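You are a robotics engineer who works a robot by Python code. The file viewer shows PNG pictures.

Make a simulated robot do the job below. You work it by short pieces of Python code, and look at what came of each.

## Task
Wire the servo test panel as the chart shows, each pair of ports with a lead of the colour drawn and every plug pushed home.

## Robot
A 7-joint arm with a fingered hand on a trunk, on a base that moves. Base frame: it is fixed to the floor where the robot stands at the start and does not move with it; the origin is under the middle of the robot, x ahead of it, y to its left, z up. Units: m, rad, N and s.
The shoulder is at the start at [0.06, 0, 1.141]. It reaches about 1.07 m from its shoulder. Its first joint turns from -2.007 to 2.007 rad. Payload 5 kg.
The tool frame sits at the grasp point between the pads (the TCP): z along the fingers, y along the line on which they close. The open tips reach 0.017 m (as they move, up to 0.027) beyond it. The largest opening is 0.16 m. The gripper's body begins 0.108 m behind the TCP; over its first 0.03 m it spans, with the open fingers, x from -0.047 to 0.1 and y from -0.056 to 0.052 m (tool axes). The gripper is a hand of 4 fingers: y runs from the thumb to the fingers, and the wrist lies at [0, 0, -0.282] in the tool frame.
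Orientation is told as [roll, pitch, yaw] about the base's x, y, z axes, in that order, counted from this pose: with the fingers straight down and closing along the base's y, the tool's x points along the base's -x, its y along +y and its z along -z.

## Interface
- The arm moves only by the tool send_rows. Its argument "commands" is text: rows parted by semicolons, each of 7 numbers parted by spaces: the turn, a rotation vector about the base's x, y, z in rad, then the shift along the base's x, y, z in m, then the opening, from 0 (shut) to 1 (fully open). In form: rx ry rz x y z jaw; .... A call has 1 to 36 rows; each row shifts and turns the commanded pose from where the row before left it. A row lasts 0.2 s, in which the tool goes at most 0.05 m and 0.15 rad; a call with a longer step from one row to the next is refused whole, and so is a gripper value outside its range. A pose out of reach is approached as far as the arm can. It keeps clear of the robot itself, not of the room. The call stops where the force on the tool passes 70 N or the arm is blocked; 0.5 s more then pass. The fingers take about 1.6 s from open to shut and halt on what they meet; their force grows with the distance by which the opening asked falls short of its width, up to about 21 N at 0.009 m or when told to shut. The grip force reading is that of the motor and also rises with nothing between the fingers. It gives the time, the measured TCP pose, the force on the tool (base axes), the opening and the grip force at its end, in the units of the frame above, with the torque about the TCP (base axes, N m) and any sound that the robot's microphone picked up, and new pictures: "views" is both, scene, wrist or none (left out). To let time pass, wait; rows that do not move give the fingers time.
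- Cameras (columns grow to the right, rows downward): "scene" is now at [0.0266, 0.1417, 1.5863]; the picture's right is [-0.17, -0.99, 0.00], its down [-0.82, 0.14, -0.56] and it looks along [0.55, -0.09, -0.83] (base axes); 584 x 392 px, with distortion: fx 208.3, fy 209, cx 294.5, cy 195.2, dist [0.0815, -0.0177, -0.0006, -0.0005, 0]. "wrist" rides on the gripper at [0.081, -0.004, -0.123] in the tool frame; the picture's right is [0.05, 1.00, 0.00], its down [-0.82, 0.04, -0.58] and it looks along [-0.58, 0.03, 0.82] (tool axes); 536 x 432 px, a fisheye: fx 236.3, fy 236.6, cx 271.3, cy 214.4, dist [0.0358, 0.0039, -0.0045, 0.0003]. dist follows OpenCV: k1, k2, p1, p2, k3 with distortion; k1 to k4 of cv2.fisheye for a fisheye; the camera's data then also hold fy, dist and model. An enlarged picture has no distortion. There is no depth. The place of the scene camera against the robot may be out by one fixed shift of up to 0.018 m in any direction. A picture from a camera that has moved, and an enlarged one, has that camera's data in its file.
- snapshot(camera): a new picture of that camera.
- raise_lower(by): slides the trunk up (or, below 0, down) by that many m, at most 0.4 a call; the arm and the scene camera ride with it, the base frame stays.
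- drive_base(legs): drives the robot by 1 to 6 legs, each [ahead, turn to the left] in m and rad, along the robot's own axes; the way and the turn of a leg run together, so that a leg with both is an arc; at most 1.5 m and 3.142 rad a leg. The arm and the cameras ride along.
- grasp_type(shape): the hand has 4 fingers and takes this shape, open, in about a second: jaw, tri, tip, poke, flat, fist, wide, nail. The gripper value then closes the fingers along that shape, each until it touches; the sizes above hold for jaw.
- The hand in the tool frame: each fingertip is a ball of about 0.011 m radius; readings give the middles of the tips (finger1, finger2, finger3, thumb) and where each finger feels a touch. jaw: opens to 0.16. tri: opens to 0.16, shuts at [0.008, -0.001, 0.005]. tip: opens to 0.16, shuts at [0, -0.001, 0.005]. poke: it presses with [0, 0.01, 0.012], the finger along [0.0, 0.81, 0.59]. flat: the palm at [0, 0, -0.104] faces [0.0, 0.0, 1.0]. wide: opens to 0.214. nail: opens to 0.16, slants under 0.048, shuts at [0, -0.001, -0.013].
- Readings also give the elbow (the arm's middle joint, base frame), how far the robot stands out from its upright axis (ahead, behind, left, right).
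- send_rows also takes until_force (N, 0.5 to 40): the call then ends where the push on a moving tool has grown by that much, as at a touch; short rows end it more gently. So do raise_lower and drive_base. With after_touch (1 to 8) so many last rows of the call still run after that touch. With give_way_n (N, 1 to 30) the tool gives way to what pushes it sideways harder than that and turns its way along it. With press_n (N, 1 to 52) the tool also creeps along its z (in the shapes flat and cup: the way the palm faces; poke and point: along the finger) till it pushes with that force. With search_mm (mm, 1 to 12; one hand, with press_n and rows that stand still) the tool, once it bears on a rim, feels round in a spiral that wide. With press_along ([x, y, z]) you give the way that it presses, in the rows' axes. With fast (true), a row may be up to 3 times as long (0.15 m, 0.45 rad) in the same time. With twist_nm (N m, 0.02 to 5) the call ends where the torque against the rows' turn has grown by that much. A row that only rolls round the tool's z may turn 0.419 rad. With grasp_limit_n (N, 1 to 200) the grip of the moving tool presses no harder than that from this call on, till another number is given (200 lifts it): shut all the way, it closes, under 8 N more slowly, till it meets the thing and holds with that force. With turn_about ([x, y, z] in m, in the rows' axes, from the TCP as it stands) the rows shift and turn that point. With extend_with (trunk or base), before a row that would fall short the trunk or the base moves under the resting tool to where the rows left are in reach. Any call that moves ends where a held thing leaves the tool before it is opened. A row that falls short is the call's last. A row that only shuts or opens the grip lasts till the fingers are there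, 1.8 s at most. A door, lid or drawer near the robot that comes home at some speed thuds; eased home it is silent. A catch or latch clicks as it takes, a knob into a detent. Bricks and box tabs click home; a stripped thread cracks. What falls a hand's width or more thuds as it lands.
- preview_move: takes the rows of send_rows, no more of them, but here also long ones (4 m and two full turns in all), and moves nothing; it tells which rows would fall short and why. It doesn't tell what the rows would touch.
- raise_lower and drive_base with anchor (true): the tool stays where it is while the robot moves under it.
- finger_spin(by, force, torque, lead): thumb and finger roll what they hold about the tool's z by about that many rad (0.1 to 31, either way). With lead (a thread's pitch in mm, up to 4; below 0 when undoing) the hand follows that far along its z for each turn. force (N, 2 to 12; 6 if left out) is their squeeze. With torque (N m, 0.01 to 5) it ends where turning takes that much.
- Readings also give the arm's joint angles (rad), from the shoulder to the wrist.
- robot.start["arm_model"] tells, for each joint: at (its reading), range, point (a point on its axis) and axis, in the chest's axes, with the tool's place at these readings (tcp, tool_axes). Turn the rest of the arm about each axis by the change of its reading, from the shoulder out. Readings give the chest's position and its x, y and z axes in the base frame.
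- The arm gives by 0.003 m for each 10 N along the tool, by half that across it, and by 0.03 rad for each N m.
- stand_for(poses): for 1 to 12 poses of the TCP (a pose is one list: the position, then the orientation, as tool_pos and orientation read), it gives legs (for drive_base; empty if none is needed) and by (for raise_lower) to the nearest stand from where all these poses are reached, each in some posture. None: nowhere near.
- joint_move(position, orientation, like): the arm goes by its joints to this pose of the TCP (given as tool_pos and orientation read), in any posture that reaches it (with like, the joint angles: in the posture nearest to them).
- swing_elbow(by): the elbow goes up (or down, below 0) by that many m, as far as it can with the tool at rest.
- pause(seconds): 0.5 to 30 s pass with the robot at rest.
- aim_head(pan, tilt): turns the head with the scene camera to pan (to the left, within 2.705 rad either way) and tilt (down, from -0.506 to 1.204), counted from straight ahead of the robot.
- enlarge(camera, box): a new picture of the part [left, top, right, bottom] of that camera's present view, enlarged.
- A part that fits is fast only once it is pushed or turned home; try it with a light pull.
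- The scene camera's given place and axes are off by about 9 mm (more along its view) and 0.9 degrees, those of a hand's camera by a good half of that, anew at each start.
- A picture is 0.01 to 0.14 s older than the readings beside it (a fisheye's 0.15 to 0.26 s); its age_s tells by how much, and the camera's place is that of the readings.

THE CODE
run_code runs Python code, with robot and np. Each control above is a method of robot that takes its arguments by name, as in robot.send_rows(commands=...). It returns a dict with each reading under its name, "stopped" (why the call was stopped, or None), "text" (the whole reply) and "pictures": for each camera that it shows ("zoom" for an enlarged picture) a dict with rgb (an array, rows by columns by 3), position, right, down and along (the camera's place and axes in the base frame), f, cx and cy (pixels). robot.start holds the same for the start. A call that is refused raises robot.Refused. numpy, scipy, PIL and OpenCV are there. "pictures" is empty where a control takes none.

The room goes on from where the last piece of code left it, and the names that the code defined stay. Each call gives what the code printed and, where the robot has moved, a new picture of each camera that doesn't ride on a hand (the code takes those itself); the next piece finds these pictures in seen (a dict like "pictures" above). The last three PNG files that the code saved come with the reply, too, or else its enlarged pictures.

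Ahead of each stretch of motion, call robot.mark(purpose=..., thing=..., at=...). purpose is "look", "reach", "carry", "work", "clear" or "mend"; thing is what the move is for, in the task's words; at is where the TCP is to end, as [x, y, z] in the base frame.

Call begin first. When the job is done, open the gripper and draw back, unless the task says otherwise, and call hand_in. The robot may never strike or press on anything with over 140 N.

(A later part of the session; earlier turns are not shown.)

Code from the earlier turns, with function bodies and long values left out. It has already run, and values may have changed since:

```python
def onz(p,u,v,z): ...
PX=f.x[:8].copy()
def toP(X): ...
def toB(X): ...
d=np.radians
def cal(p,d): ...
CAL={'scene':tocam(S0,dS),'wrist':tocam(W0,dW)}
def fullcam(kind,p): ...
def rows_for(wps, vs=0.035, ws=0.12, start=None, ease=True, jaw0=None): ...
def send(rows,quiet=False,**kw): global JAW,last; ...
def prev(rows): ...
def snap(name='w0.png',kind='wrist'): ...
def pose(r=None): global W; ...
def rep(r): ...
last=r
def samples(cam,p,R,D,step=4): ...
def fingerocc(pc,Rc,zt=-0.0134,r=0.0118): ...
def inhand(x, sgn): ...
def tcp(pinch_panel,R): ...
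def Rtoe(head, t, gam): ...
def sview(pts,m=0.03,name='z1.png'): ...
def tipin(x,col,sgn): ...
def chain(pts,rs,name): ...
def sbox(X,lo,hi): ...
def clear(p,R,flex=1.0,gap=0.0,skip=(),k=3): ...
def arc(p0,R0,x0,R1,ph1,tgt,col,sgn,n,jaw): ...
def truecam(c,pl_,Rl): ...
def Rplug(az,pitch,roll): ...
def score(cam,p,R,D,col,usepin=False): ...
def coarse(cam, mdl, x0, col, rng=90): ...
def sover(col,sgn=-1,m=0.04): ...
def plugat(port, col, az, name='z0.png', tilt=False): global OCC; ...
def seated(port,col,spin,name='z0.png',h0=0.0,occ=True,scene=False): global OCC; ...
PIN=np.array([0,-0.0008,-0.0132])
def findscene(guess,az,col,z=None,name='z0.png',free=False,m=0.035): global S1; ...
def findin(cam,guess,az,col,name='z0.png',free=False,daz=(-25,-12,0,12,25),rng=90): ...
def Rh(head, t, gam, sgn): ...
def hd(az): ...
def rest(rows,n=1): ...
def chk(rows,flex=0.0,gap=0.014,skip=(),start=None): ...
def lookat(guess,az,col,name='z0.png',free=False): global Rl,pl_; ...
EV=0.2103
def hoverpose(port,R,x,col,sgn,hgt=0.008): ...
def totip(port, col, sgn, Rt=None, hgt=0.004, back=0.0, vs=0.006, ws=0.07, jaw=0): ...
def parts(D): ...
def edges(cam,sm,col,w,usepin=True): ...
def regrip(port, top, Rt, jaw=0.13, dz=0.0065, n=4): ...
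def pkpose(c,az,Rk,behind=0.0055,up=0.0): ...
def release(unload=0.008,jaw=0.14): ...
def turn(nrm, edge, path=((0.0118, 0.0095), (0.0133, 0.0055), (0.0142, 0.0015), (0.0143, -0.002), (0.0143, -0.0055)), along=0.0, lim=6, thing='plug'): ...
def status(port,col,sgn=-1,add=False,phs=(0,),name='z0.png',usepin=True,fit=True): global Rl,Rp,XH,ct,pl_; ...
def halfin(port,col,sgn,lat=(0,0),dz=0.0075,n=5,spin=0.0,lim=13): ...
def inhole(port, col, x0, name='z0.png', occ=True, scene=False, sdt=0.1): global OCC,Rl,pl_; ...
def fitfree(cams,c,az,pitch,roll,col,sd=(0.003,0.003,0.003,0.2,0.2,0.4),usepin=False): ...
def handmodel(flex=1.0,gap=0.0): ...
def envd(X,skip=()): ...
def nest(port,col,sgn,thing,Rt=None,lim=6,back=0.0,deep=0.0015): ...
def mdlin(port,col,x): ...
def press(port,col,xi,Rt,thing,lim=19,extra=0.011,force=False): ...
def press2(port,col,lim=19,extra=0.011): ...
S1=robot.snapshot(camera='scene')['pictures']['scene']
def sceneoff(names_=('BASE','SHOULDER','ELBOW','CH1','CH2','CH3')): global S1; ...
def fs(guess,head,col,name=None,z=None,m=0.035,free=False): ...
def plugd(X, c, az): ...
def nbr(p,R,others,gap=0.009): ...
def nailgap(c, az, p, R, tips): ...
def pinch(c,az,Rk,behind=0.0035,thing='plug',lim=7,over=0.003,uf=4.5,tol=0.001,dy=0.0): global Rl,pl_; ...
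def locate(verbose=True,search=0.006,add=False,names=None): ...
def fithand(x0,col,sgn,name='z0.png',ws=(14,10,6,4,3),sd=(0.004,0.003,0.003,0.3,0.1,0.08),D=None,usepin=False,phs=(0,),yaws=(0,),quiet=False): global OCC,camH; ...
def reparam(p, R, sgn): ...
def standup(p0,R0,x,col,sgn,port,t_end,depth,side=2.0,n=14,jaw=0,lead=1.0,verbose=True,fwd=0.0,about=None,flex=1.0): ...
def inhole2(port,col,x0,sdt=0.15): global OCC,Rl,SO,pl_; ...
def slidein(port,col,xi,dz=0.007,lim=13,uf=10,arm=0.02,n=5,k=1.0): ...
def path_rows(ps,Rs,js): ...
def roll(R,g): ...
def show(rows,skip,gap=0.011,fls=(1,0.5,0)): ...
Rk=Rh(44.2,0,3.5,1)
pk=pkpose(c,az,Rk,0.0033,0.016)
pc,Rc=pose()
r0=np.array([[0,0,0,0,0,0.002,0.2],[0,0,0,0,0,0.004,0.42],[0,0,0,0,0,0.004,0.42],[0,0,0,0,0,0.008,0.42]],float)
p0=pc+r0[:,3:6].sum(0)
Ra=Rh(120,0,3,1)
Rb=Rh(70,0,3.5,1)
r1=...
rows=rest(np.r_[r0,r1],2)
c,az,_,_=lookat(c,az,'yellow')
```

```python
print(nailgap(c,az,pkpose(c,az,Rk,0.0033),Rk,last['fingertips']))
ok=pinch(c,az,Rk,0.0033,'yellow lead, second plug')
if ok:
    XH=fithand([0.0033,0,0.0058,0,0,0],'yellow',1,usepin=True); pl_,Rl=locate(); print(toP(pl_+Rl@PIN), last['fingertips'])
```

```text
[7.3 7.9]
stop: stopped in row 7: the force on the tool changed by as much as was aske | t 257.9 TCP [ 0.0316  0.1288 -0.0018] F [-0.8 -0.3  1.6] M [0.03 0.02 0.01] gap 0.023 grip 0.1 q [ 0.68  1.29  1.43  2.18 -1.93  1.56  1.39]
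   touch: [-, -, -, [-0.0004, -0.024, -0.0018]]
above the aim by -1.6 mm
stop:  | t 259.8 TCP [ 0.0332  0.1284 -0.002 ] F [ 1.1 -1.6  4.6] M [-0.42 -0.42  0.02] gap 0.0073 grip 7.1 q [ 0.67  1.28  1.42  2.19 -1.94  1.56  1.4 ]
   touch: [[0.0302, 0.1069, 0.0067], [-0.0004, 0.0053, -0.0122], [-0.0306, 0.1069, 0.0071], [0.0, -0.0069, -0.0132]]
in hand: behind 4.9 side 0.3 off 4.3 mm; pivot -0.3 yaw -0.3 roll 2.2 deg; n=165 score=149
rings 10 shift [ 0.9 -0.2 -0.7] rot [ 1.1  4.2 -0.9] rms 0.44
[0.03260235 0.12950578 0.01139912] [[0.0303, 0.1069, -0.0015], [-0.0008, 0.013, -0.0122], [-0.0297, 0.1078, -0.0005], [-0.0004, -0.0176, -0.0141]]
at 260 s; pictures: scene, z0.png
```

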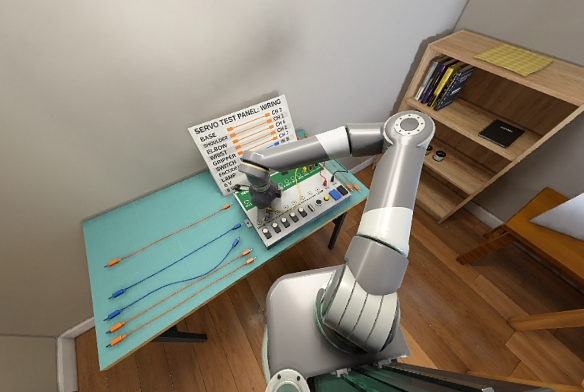

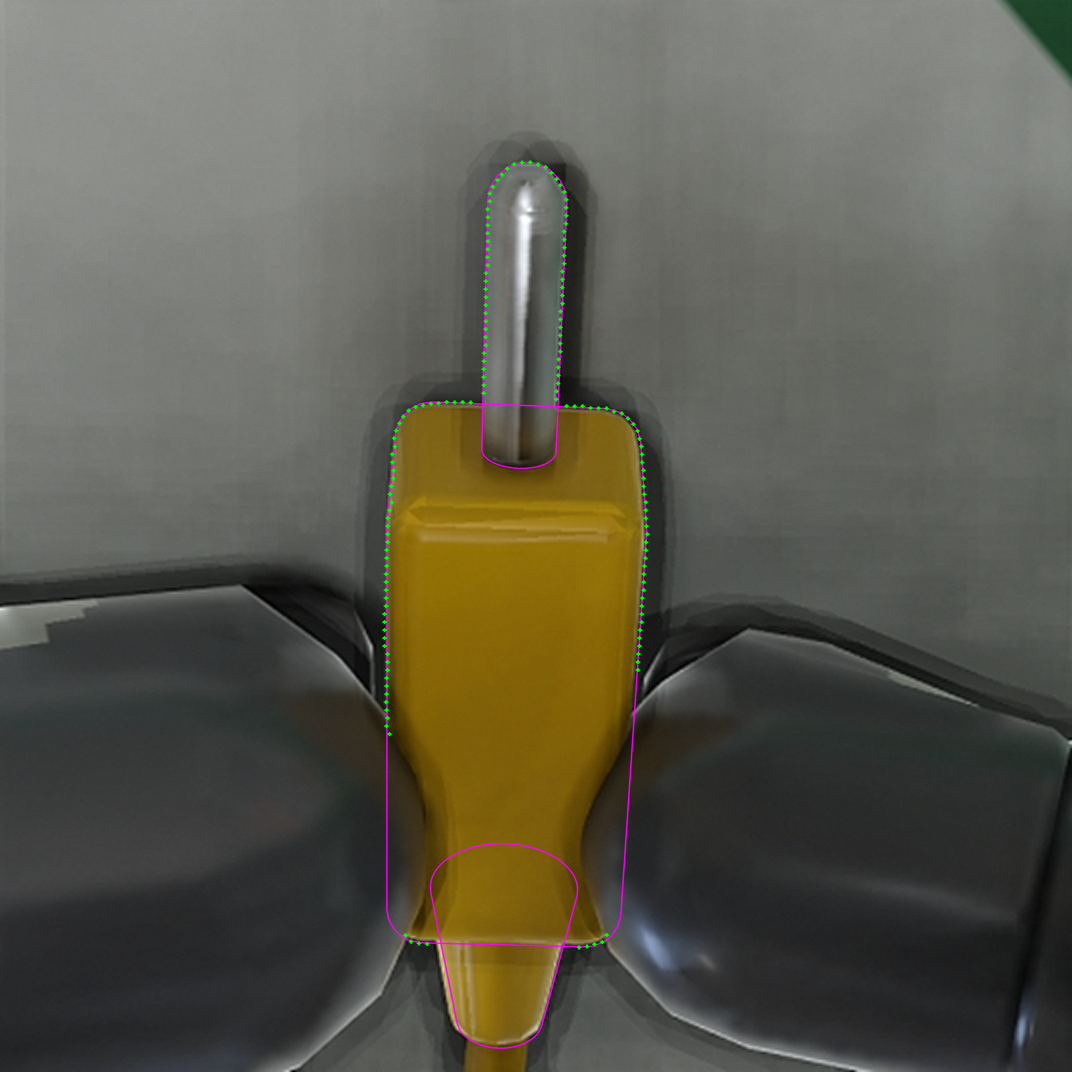

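```python
Re=Rh(90,0,8,1); pp=toP(pl_+Rl@PIN); Ra=Rh(50,0,6,1); Rb=Rh(82,0,8,1)
pe=tcp([0.105,EV+0.0105,0.0165],Re)
rows=rest(rows_for([(tcp(pp+[0.001,0.001,0.018],Ra),Ra,0),(tcp([0.088,0.197,0.038],Rb),Rb,0),(tcp([0.105,EV+0.009,0.026],Re),Re,0),(pe,Re,0)],vs=0.02),1); chk(rows,flex=1,gap=0)
robot.mark(purpose='carry',thing='yellow lead, second plug',at=list(pe))
send(rows,grasp_limit_n=7); XH=fithand(XH,'yellow',1,usepin=True); pl_,Rl=locate(); print(toP(pl_+Rl@PIN)); q=snap('z1.png')
```

```text
n 11 clear [('outer-1/panel', -0.2), ('nail/panel', 3.9), ('nail/panel', 9.6)] end nail/panel 3.9
stop:  | t 262.2 TCP [0.1048 0.2208 0.0018] F [ 0.6 -0.6  0.3] M [-0.02 -0.01 -0.02] gap 0.0073 grip 7.1 q [ 0.41  1.26  1.38  2.02 -1.9   1.45  0.74]
   touch: [-, [0.0002, 0.0043, -0.0122], -, [0.0001, -0.0069, -0.0129]]
in hand: behind 4.8 side 0.4 off 4.3 mm; pivot -0.1 yaw -0.7 roll 2.7 deg; n=152 score=135
rings 15 shift [ 0.1 -1.5 -0.1] rot [ 1.8  6.4 -5.9] rms 0.54
[0.1030175  0.22054561 0.01528699]
at 262 s; pictures: scene, z0.png, z1.png
```

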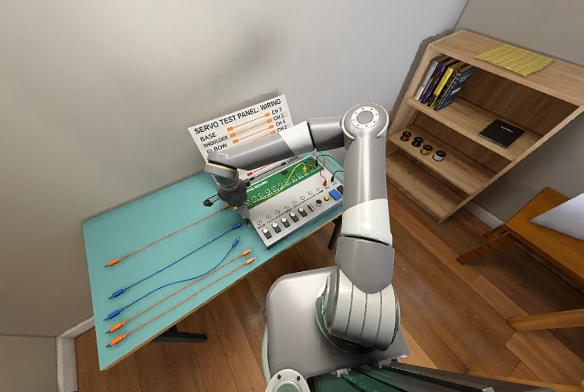

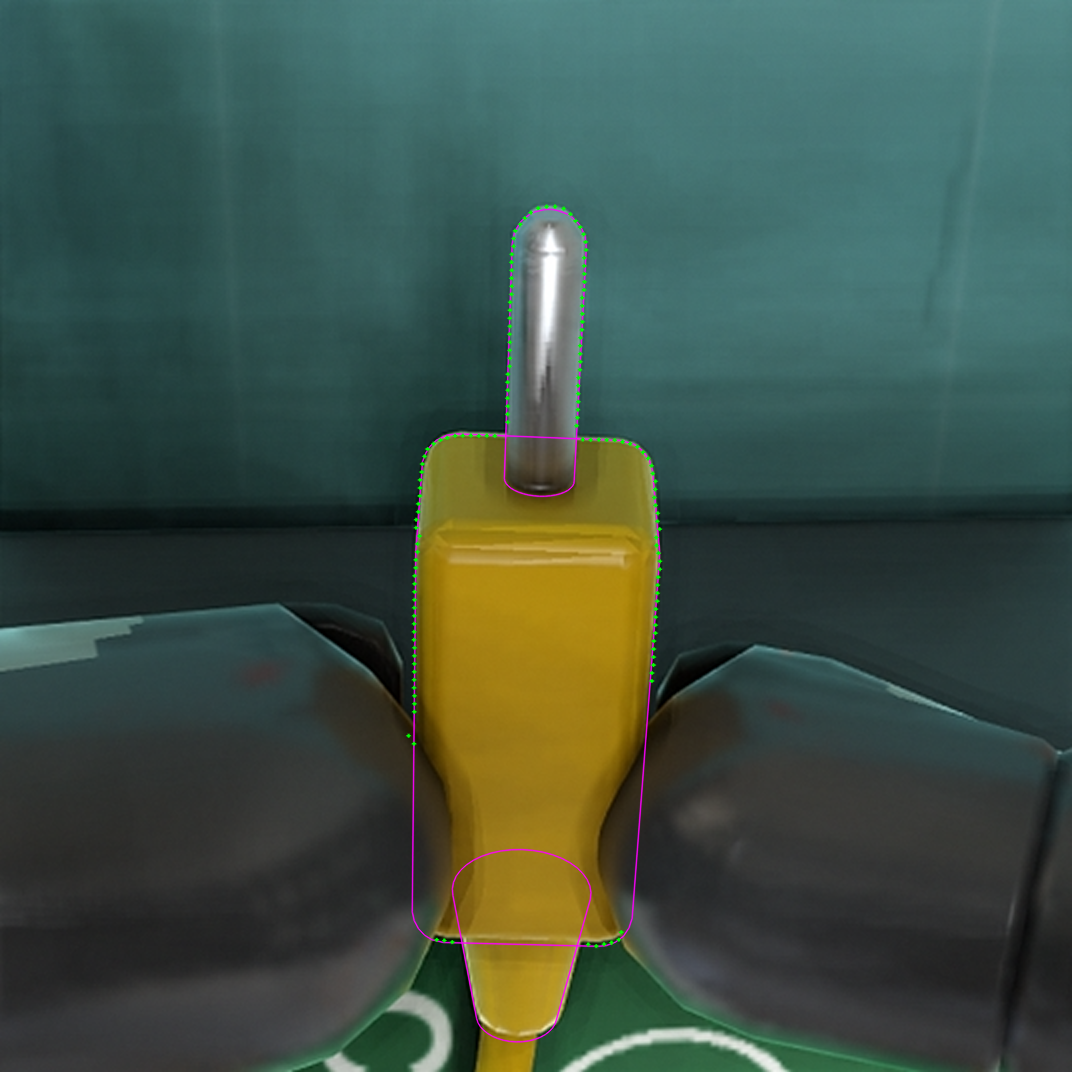

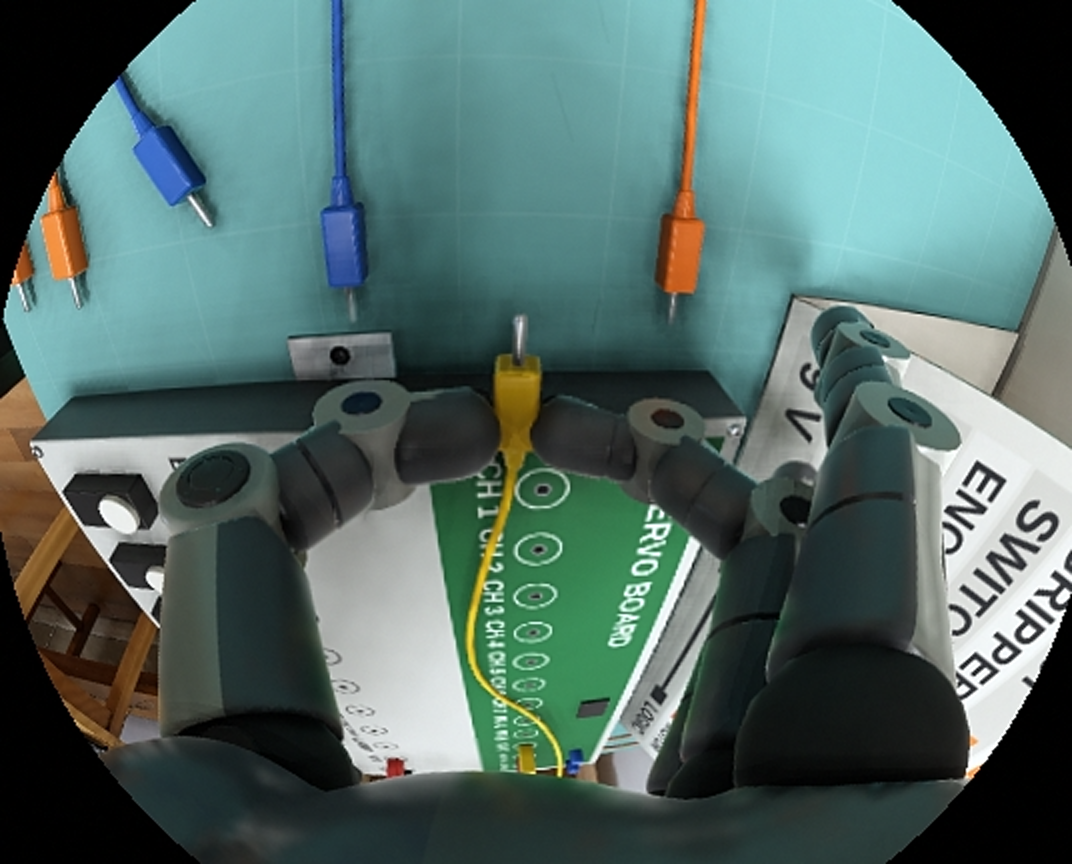

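```python
turn(90,EV,path=((0.0118,0.0095),(0.0133,0.0055),(0.0142,0.0015),(0.0145,-0.002),(0.0147,-0.004)),along=-0.001,thing='yellow lead, second plug')
x=fithand([0.0045,0,0.005,d(40),0,0],'yellow',1,phs=(0,-12,12),usepin=True); pl_,Rl=locate(); print(toP(pl_+Rl@PIN)); XH=x; sover('yellow',1)
```

```text
n 7 clear [('outer-1/panel', -1.1), ('outer-1/panel', -0.1), ('thumb/panel', -0.0)] end outer-1/panel -1.1
stop:  | t 263.8 TCP [ 0.1071  0.2262 -0.0184] F [ 0.9  0.7 -0.2] M [-0.02  0.05 -0.01] gap 0.0071 grip 6.1 q [ 0.39  1.28  1.34  2.   -1.93  1.42  0.77]
   mean force: [-0.16, 0.7, -0.23] | touch: [-, [0.0007, 0.005, -0.0106], -, [0.0008, -0.0066, -0.0112]]
in hand: behind 4.9 side 0.3 off 5.1 mm; pivot 47.2 yaw 3.3 roll 0.5 deg; n=131 score=120
rings 13 shift [-1.  -0.6 -0.2] rot [ 0.3 -1.5 -2.1] rms 0.33
[ 0.10507838  0.22647803 -0.00587062]
at 264 s; pictures: scene, z0.png, z1.png
```

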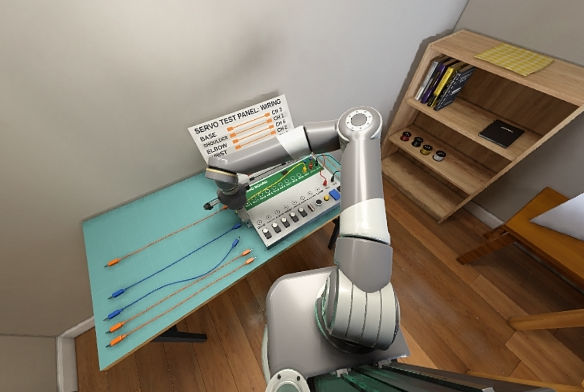

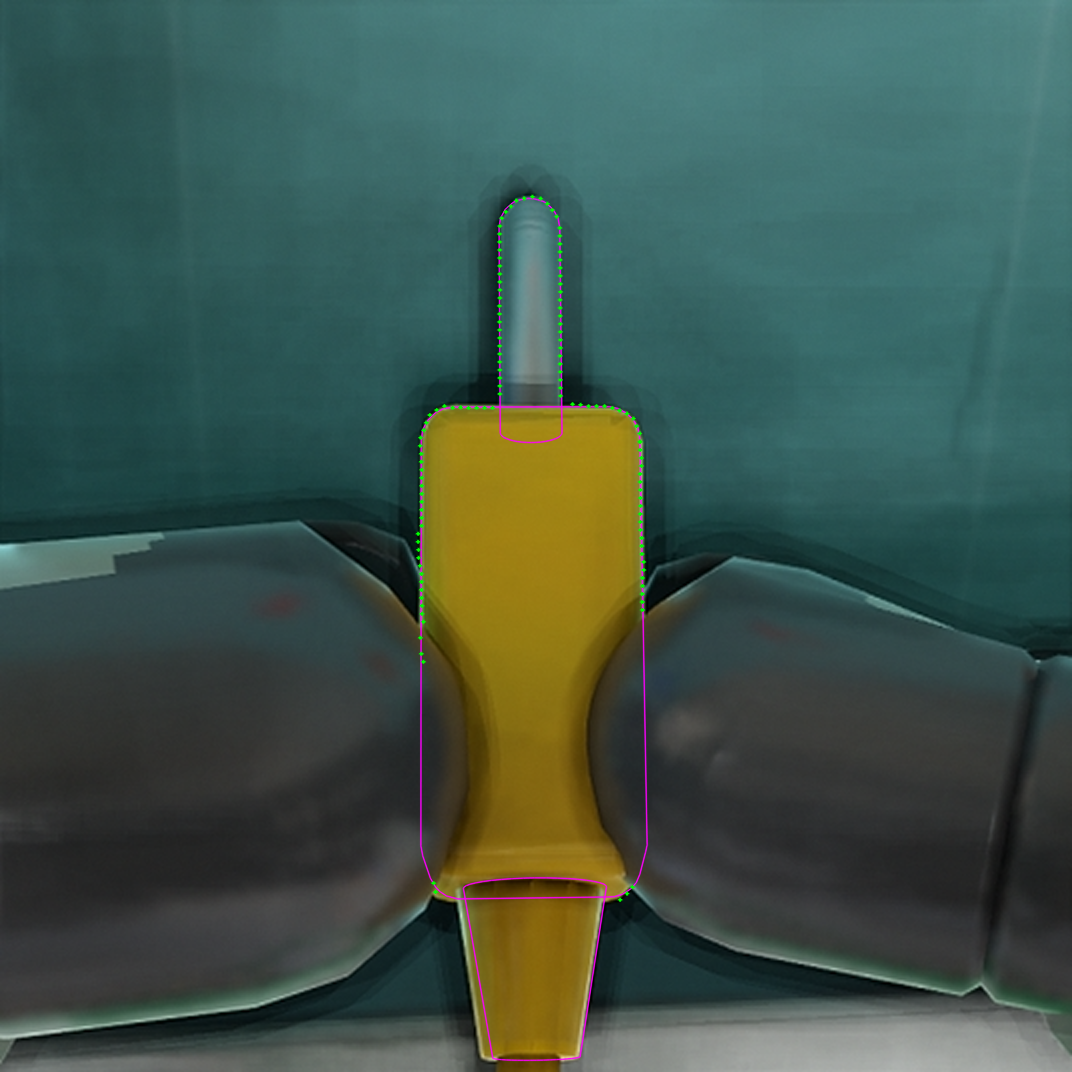

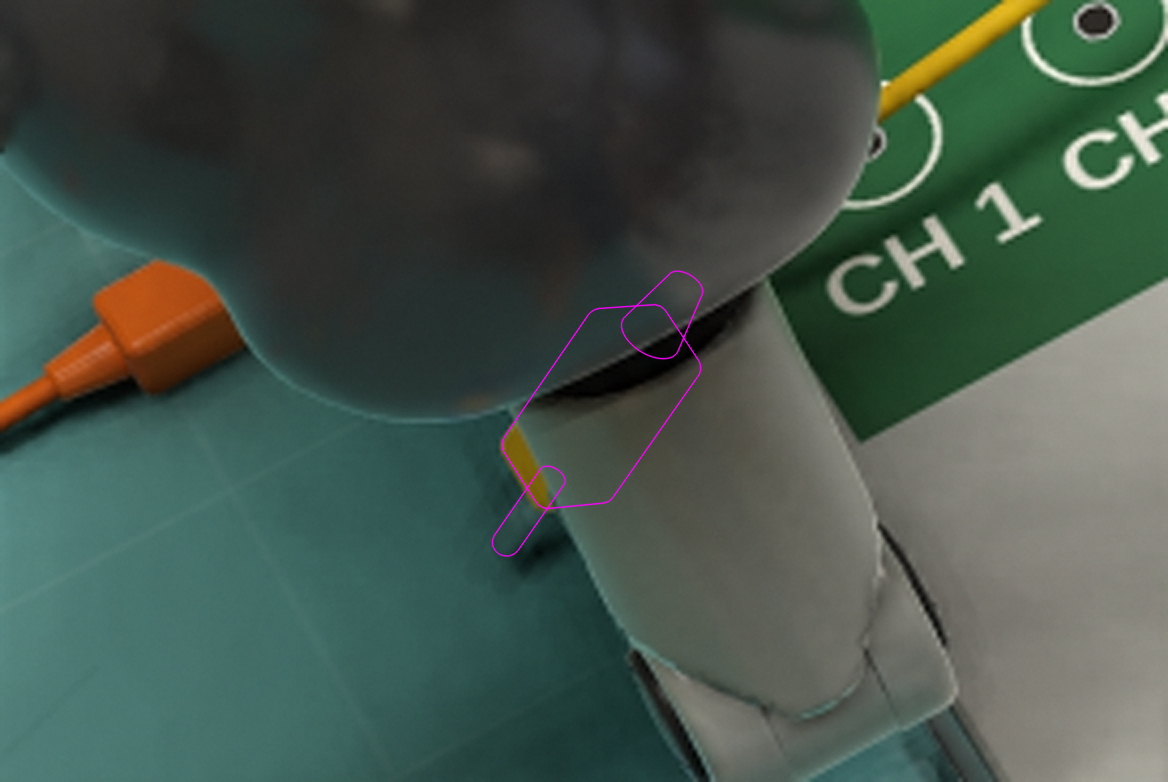

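```python
pp=toP(pose()[0]+Rl@PIN); R1_=Rh(131,17,9,1); pe=hoverpose('LAMP',R1_,XH,'yellow',1,0.013); ppe=toP(pe+R1_@PIN); print(ppe)
Ra=Rh(95,4,8,1); Rb=Rh(110,10,8,1); Rc_=Rh(125,15,9,1)
rows=rest(rows_for([(tcp(pp+[0,0.002,0.008],Re),Re,0),(tcp(pp+[-0.003,0.0,0.045],Re),Re,0),(tcp([0.075,0.13,0.125],Ra),Ra,0),(tcp([0.05,-0.06,0.17],Rb),Rb,0),(tcp([0.04,-0.19,0.15],Rc_),Rc_,0),(tcp(ppe+[0.012,-0.03,0.06],R1_),R1_,0),(pe+[0,0,0.015],R1_,0),(pe,R1_,0)],vs=0.03),2); chk(rows,flex=1,gap=0,skip=('LAMP',)); prev(rows)
pn=pe-[0,0,0.013]; r_,x1=standup(pn,R1_,XH,'yellow',1,'LAMP',2,0.0005,side=4.0)
```

```text
[ 0.00371558 -0.11060048  0.04221439]
n 26 clear [('outer-1/panel', 4.7), ('nail/6V', 8.0), ('nail/6V', 12.6)] end nail/6V 8.0
every row is in reach
fingertips at the last pose, as now bent (base frame): [[0.691, -0.181, 0.89], [0.661, -0.269, 0.9], [0.738, -0.212, 0.911], [0.644, -0.293, 0.898]]
pivot by 41 [('thumb/parts', 3.1), ('thumb/parts', 3.9), ('thumb/parts', 4.9), ('thumb/parts', 5.8), ('thumb/parts', 6.8), ('thumb/parts', 7.9), ('thumb/parts', 8.2), ('thumb/parts', 8.0)] then [4.9 0.3 5.1] roll 6.8 7 mm lower: [('thumb/parts', 1.1), ('outer+1/panel', 4.9), ('outer-1/panel', 6.9)]
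at 264 s; pictures: scene
```

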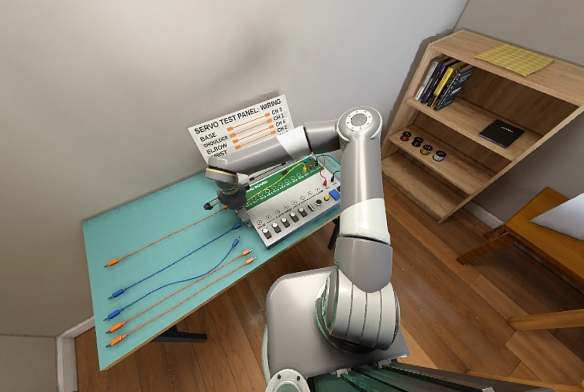

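```python
R1_=Rh(131,17,7,1); pe=hoverpose('LAMP',R1_,XH,'yellow',1,0.013); ppe=toP(pe+R1_@PIN)
r_,x1=standup(pe-[0,0,0.013],R1_,XH,'yellow',1,'LAMP',2,0.0005,side=2.5)
rows=rest(rows_for([(tcp(pp+[0,0.002,0.008],Re),Re,0),(tcp(pp+[-0.003,0.0,0.045],Re),Re,0),(tcp([0.075,0.13,0.125],Ra),Ra,0),(tcp([0.05,-0.06,0.17],Rb),Rb,0),(tcp([0.04,-0.19,0.15],Rc_),Rc_,0),(tcp(ppe+[0.012,-0.03,0.06],R1_),R1_,0),(pe+[0,0,0.015],R1_,0),(pe,R1_,0)],vs=0.03),2); chk(rows,flex=1,gap=0,skip=('LAMP',))
robot.mark(purpose='carry',thing='yellow lead, second plug, to LAMP',at=list(pe))
send(rows,grasp_limit_n=7); status('LAMP','yellow',1,phs=(0,-10,10)); q=snap('z1.png'); sview([toB([0.05,-0.12,0.0])],0.16,'z2.png')
```

```text
pivot by 41 [('thumb/parts', 4.9), ('thumb/parts', 5.6), ('thumb/parts', 6.5), ('thumb/parts', 7.4), ('outer+1/panel', 8.2), ('outer+1/panel', 8.7), ('outer+1/panel', 9.1), ('thumb/parts', 9.2)] then [4.9 0.3 5.1] roll 5.3 7 mm lower: [('outer+1/panel', 2.4), ('thumb/parts', 2.4), ('outer-1/panel', 4.4)]
n 26 clear [('outer-1/panel', 4.7), ('nail/6V', 8.6), ('nail/6V', 13.2)] end nail/6V 8.6
stop:  | t 269.3 TCP [ 0.006  -0.1121  0.0293] F [ 0.5  0.8 -0.3] M [ 0.01 -0.   -0.03] gap 0.0041 grip 6.9 q [ 1.28  1.2   1.45  2.26 -2.    1.28 -0.43]
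   mean force: [0.07, -0.13, -0.5] | touch: [-, [0.0004, 0.0049, -0.0077], -, [0.0, -0.0068, -0.0101]]
in hand: behind 5.3 side 0.3 off 5.4 mm; pivot 45.9 yaw 2.8 roll 1.8 deg; n=120 score=102
rings 10 shift [-0.3 -0.9  0.2] rot [-0.5 -1.2 -0.1] rms 0.22
tip centre - hole (mm) [-3.14  0.78 12.13] axis [-0.255  0.383 -0.888] off vertical 27.4 [('nail/6V', 9.1), ('thumb/6V', 11.9), ('thumb/parts', 16.7)]
at 269 s; pictures: scene, z0.png, z1.png, z2.png
```

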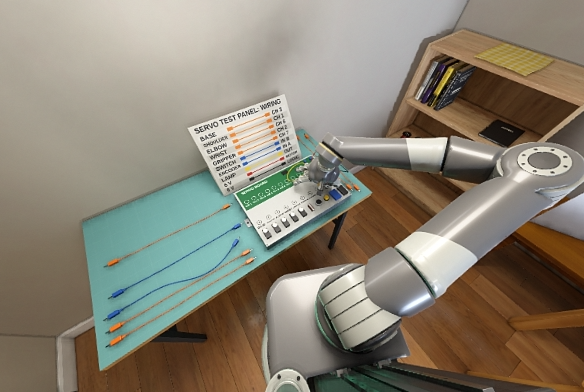

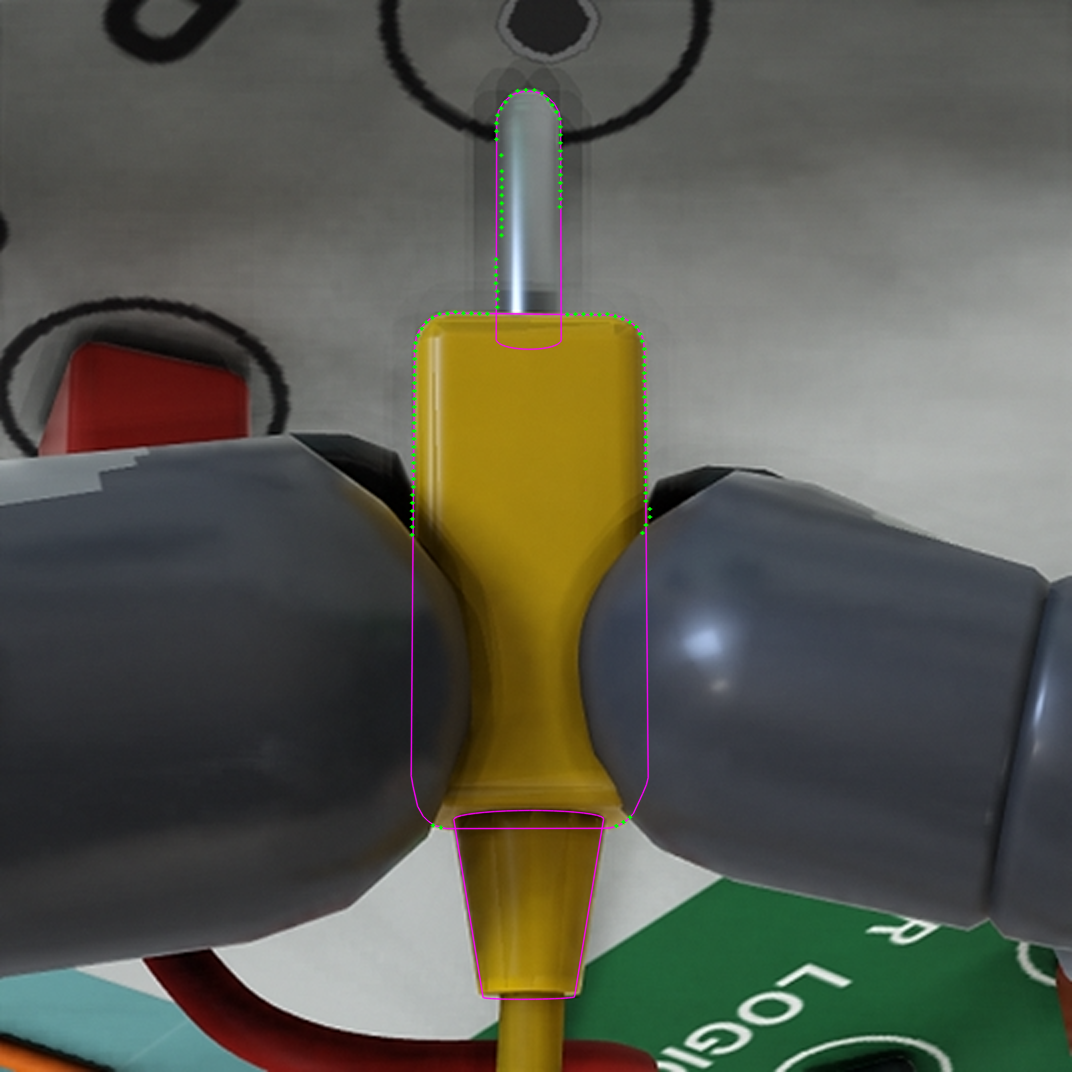

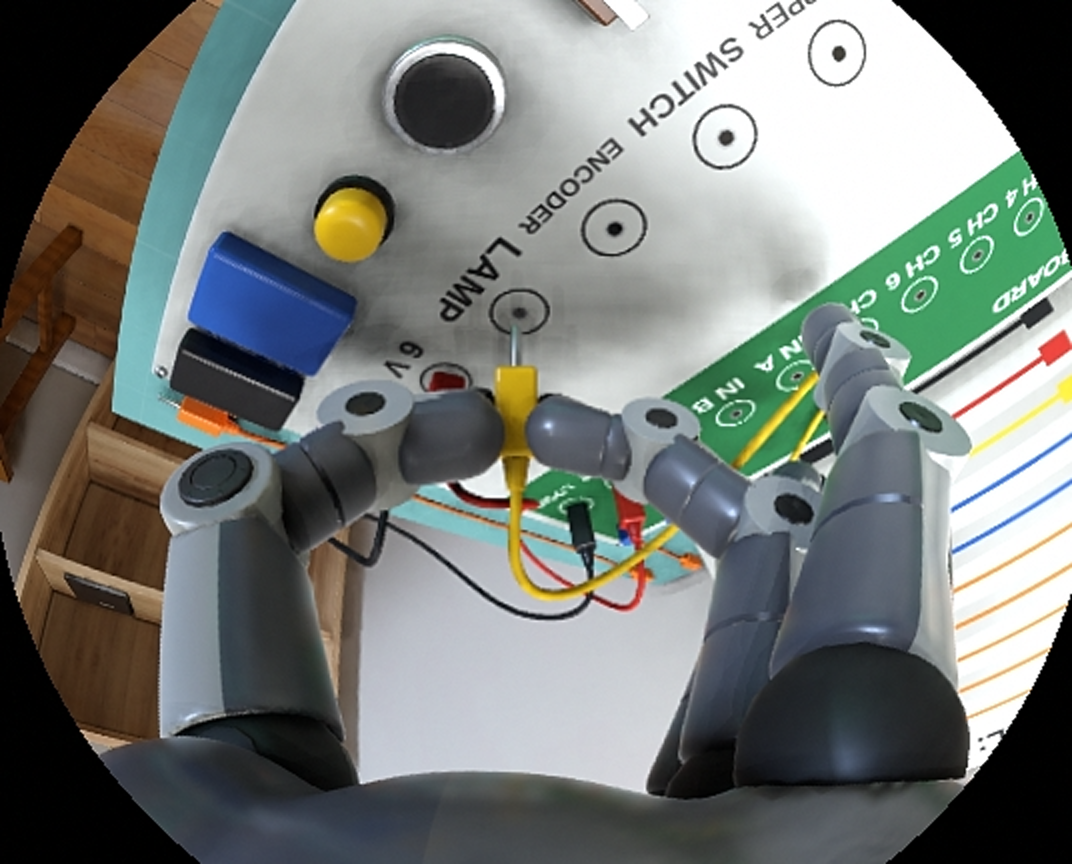

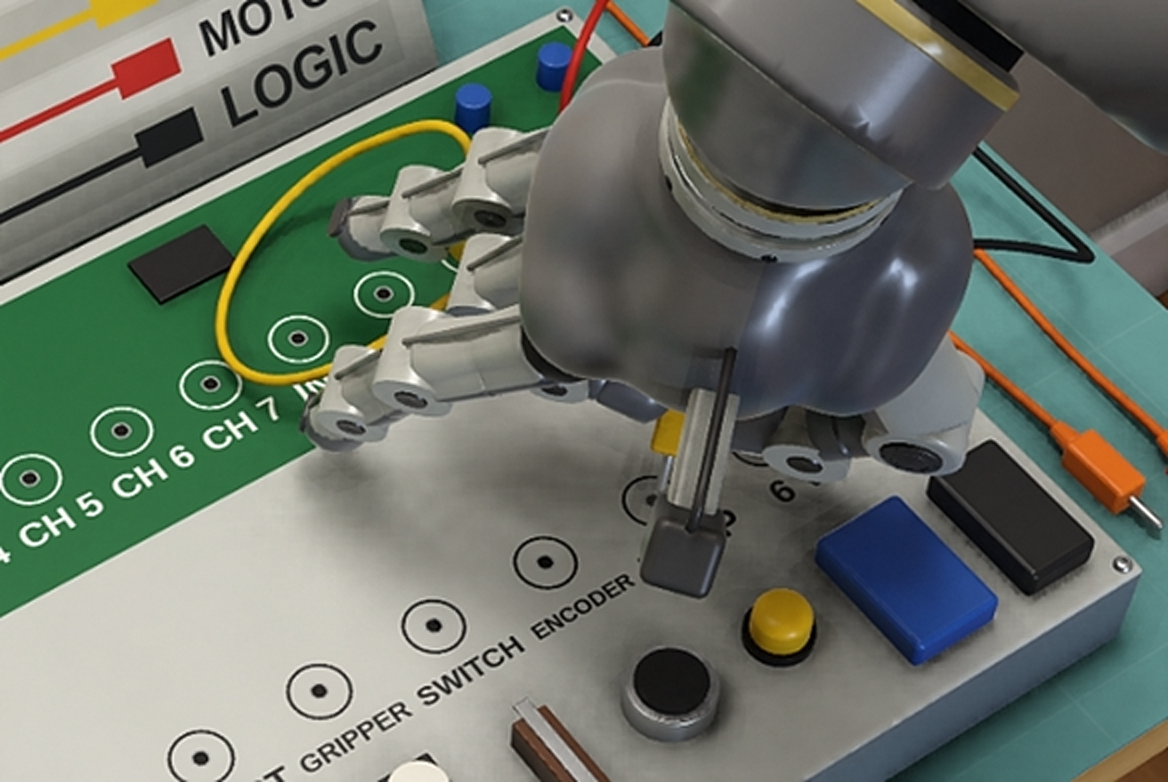

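```python
pc,Rc=pose(); pp=toP(pc+Rc@PIN); pe=pc+(hoverpose('LAMP',Rl,XH,'yellow',1,0.011)-pl_); Ra=Rh(118,14,7,1)
rows=rest(rows_for([(tcp(pp+[0.002,-0.003,0.04],Rc),Rc,0),(tcp([0.03,-0.20,0.135],Ra),Ra,0),(tcp([0.05,-0.385,0.125],Ra),Ra,0),(tcp([0.01,-0.27,0.12],Ra),Ra,0),(tcp(pp+[0.0,-0.03,0.065],Rc),Rc,0),(pe+[0,0,0.018],Rc,0),(pe,Rc,0)],vs=0.035),2); chk(rows,flex=1,gap=0,skip=('LAMP',)); prev(rows)
```

```text
n 23 clear [('nail/6V', 8.0), ('nail/6V', 13.5), ('nail/6V', 15.5)] end nail/6V 8.0
every row is in reach
fingertips at the last pose, as now bent (base frame): [[0.692, -0.184, 0.885], [0.665, -0.269, 0.897], [0.742, -0.211, 0.906], [0.648, -0.292, 0.897]]
at 269 s; pictures: scene
```

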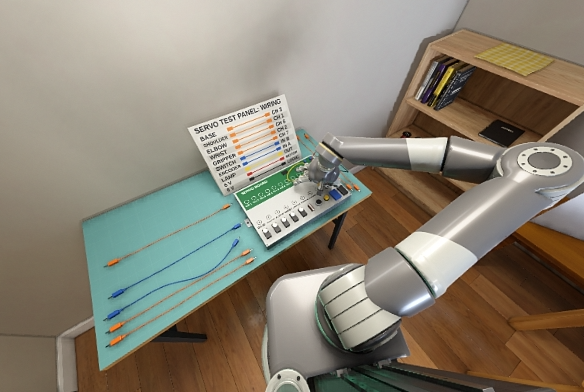

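```python
print(last['elbow'],[onz(cal(fullcam('scene',S1),CAL['scene']),*px,0).round(2) for px in ((438,222),(380,170))])
robot.mark(purpose='mend',thing='yellow lead, slack to the right, then LAMP',at=list(pe))
send(rows,grasp_limit_n=7); status('LAMP','yellow',1,phs=(0,-10,10)); q=snap('z1.png'); sview([toB([0.05,-0.12,0.0])],0.16,'z2.png')
```

```text
[0.2753, -0.4914, 1.2731] [array([ 0.57, -1.4 , -0.  ]), array([ 1.23, -1.27,  0.  ])]
stop:  | t 274.0 TCP [ 0.0111 -0.1117  0.0284] F [ 0.6 -0.2 -0.8] M [0.   0.01 0.01] gap 0.0041 grip 7.3 q [ 1.27  1.2   1.42  2.26 -2.01  1.25 -0.42]
   mean force: [0.29, -0.24, -0.84] | touch: [-, [0.0, 0.0047, -0.0084], -, [0.0, -0.007, -0.0108]]
in hand: behind 5.2 side 0.1 off 5.6 mm; pivot 45.9 yaw 3.2 roll 2.0 deg; n=121 score=101
rings 10 shift [-1.7  0.1  0. ] rot [ 0.7 -1.  -0.2] rms 0.3
tip centre - hole (mm) [ 0.66 -0.9  10.28] axis [-0.258  0.38  -0.888] off vertical 27.4 [('nail/6V', 6.2), ('thumb/6V', 8.3), ('thumb/parts', 15.4)]
at 274 s; pictures: scene, z0.png, z1.png, z2.png
```

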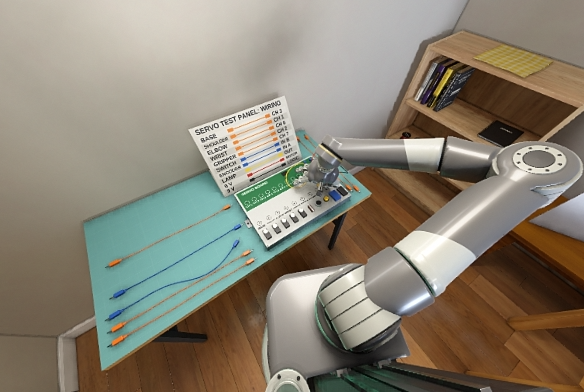

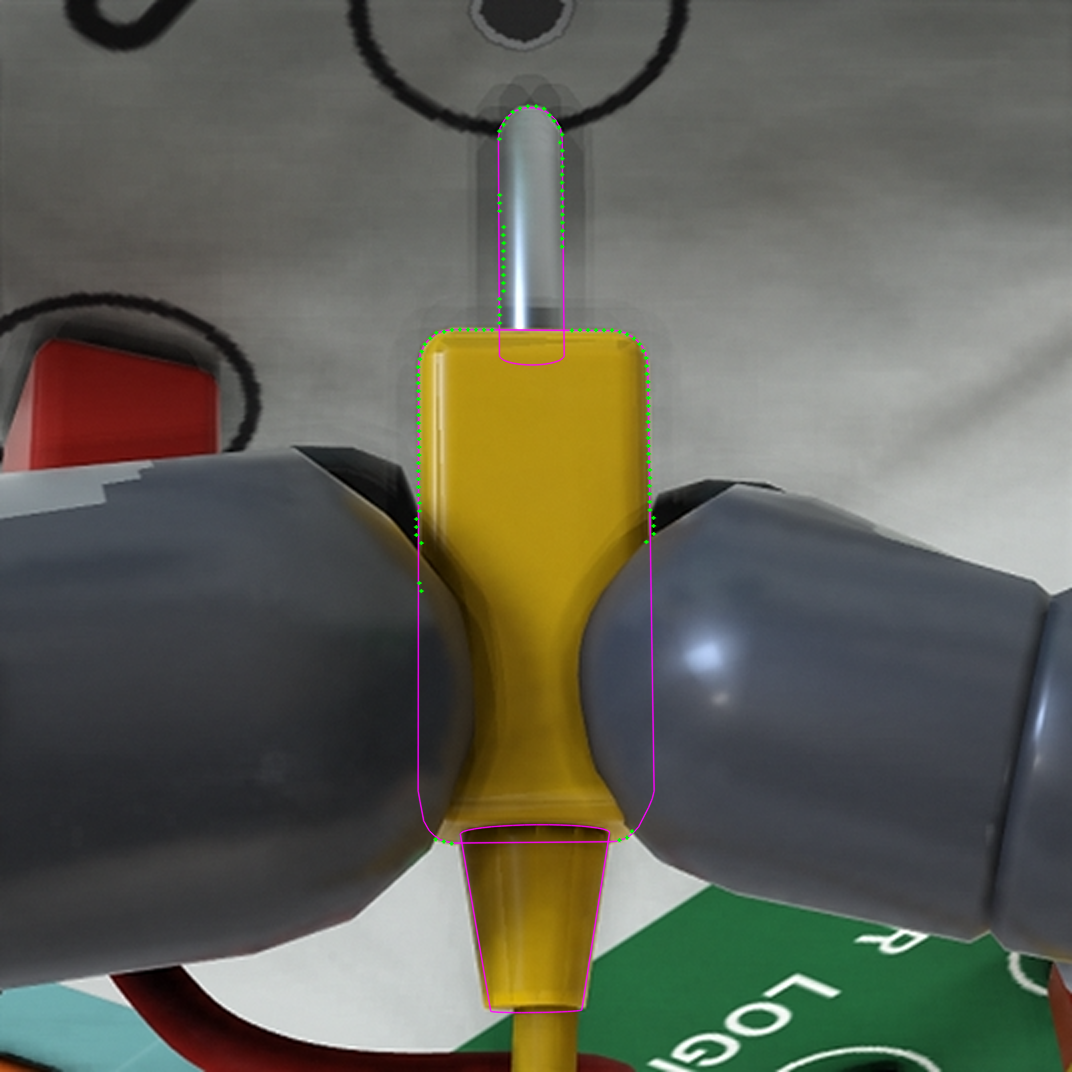

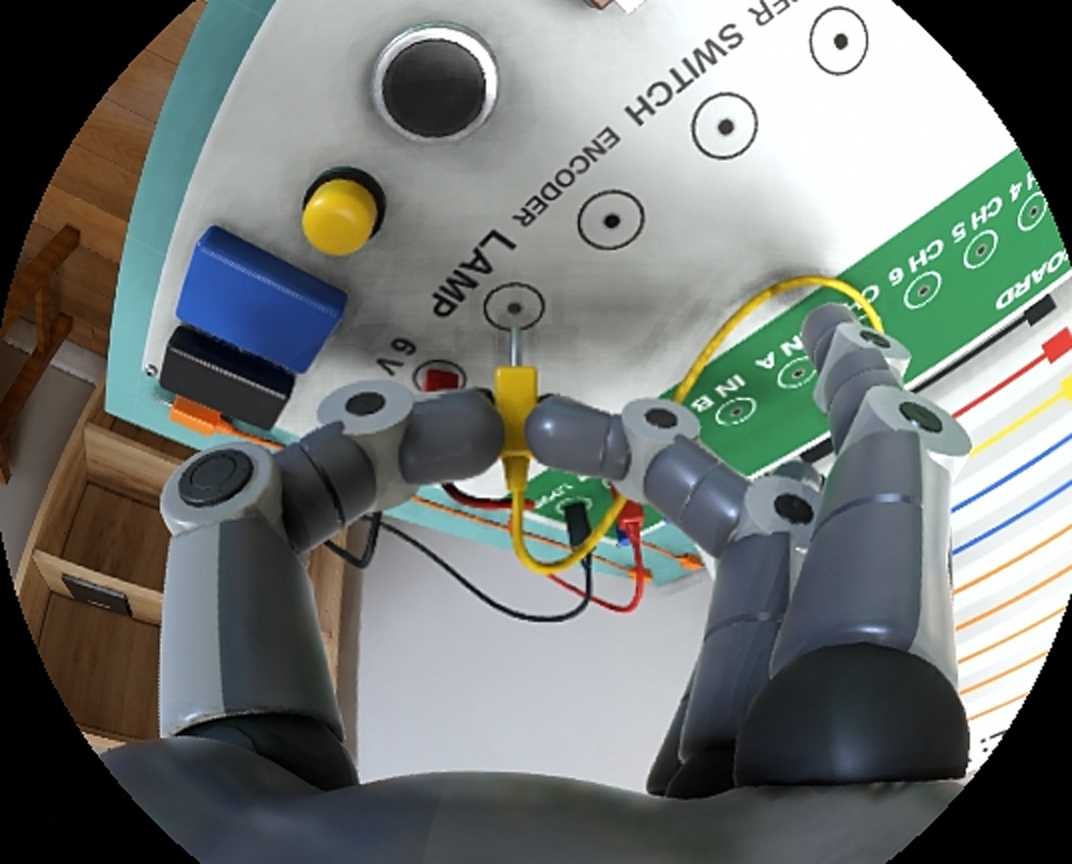

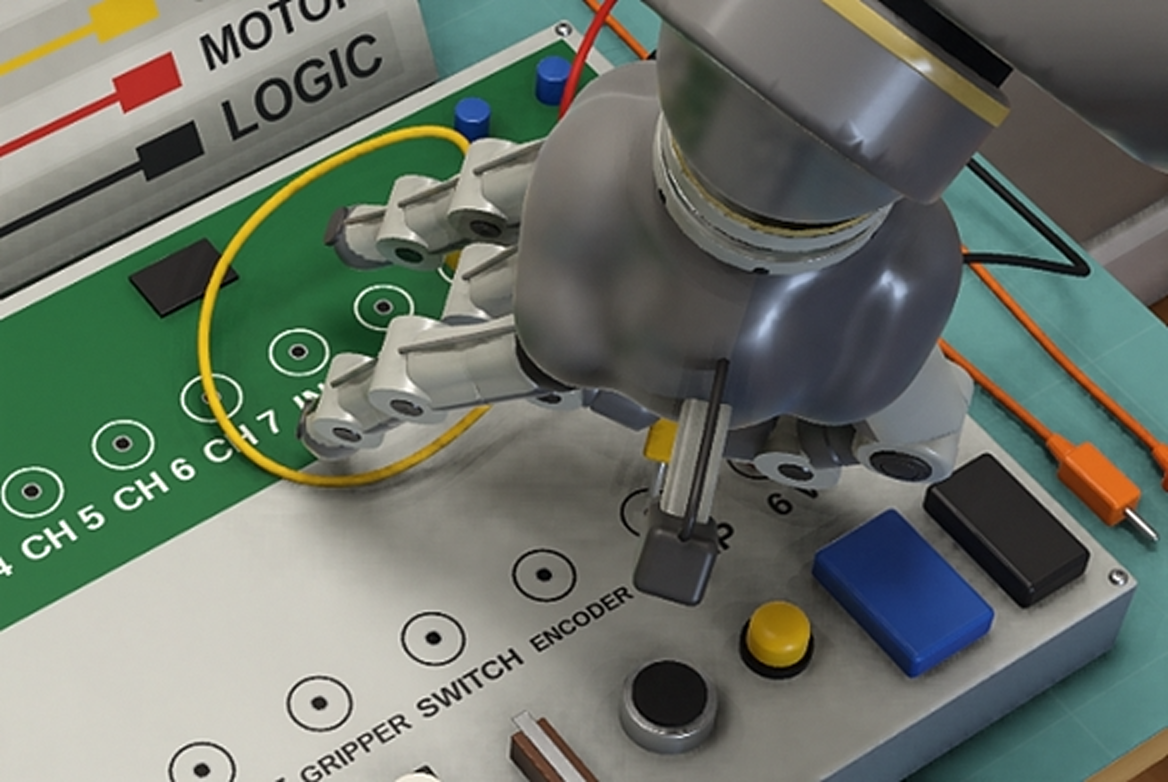

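```python
nest('LAMP','yellow',1,'yellow lead, second plug, into LAMP',lim=5)
rows,x1=standup(pl_,Rl,XH,'yellow',1,'LAMP',2,0.0007,side=2.5)
```

```text
stop: stopped in row 7: the force on the tool changed by as much as was aske | t 275.9 TCP [ 0.0097 -0.1115  0.016 ] F [ 0.7 -0.1 -1.2] M [0.01 0.04 0.04] gap 0.0049 grip 5.1 q [ 1.26  1.22  1.4   2.26 -2.05  1.25 -0.4 ]
   mean force: [-0.11, -0.74, 1.96] | touch: [-, [-0.0001, 0.0049, -0.0114], -, [0.0008, -0.0062, -0.0136]]
rings 9 shift [-0.  -0.8 -0.1] rot [ 0.2  0.2 -0.8] rms 0.22
tip centre - hole (mm) [ 0.41 -0.1  -0.59] axis [-0.258  0.381 -0.888] off vertical 27.4 [('thumb/6V', 4.2), ('outer+1/panel', 4.7), ('thumb/parts', 4.8)]
pivot by 42 [('thumb/6V', 4.2), ('thumb/parts', 5.3), ('thumb/parts', 6.2), ('thumb/parts', 7.1), ('thumb/parts', 8.1), ('thumb/parts', 9.2), ('thumb/parts', 9.0), ('thumb/parts', 8.6)] then [5.2 0.1 5.6] roll 6.2 7 mm lower: [('thumb/parts', 1.8), ('outer+1/panel', 4.1), ('outer-1/panel', 6.1)]
at 276 s; pictures: scene, z0.png
```

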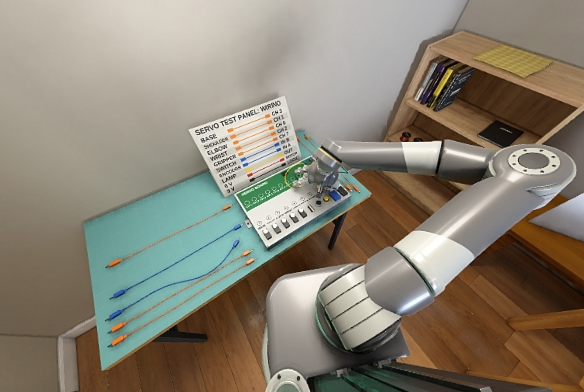

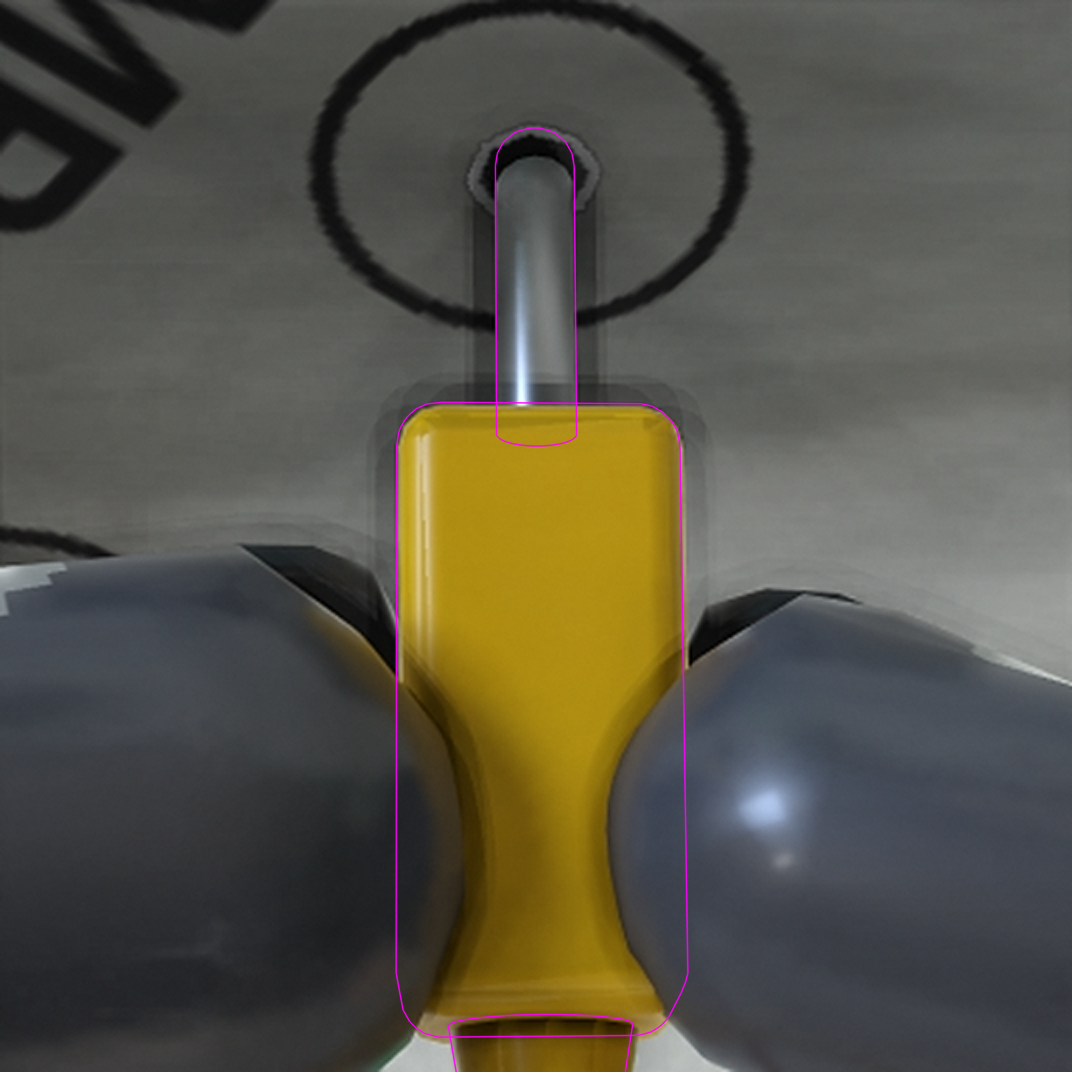

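```python
rows,x1=standup(pl_,Rl,XH,'yellow',1,'LAMP',4,0.0007,side=2.5,n=12)
robot.mark(purpose='work',thing='yellow lead, second plug, into LAMP',at=list(standup.end[0]))
send(rest(rows,1),grasp_limit_n=5,until_force=7); XH=x1; xi=inhole('LAMP','yellow',[0.012,PX[3]+d(131),0,0],sdt=0.15)
```

```text
pivot by 40 [('thumb/6V', 4.2), ('thumb/parts', 5.4), ('thumb/parts', 6.3), ('thumb/parts', 7.4), ('thumb/parts', 8.6), ('thumb/parts', 9.0), ('thumb/parts', 8.3)] then [5.2 0.1 5.6] roll 6.2 7 mm lower: [('thumb/parts', 1.7), ('outer+1/panel', 3.1), ('outer-1/panel', 7.2)]
stop:  | t 278.9 TCP [-0.0039 -0.0983  0.0185] F [ 0.9  0.2 -0.4] M [-0.02 -0.03 -0.03] gap 0.0049 grip 4.9 q [ 1.23  1.23  1.41  2.13 -1.78  1.34 -0.64]
   touch: [-, [-0.0004, 0.0049, -0.0115], -, [0.0005, -0.0073, -0.0126]]
LAMP gap 11.01 mm spin 130 tilt u -0.1 v -4.0 deg n 97 score 80 pinch [-4.8  3.1 30.3]
at 279 s; pictures: scene, z0.png
```

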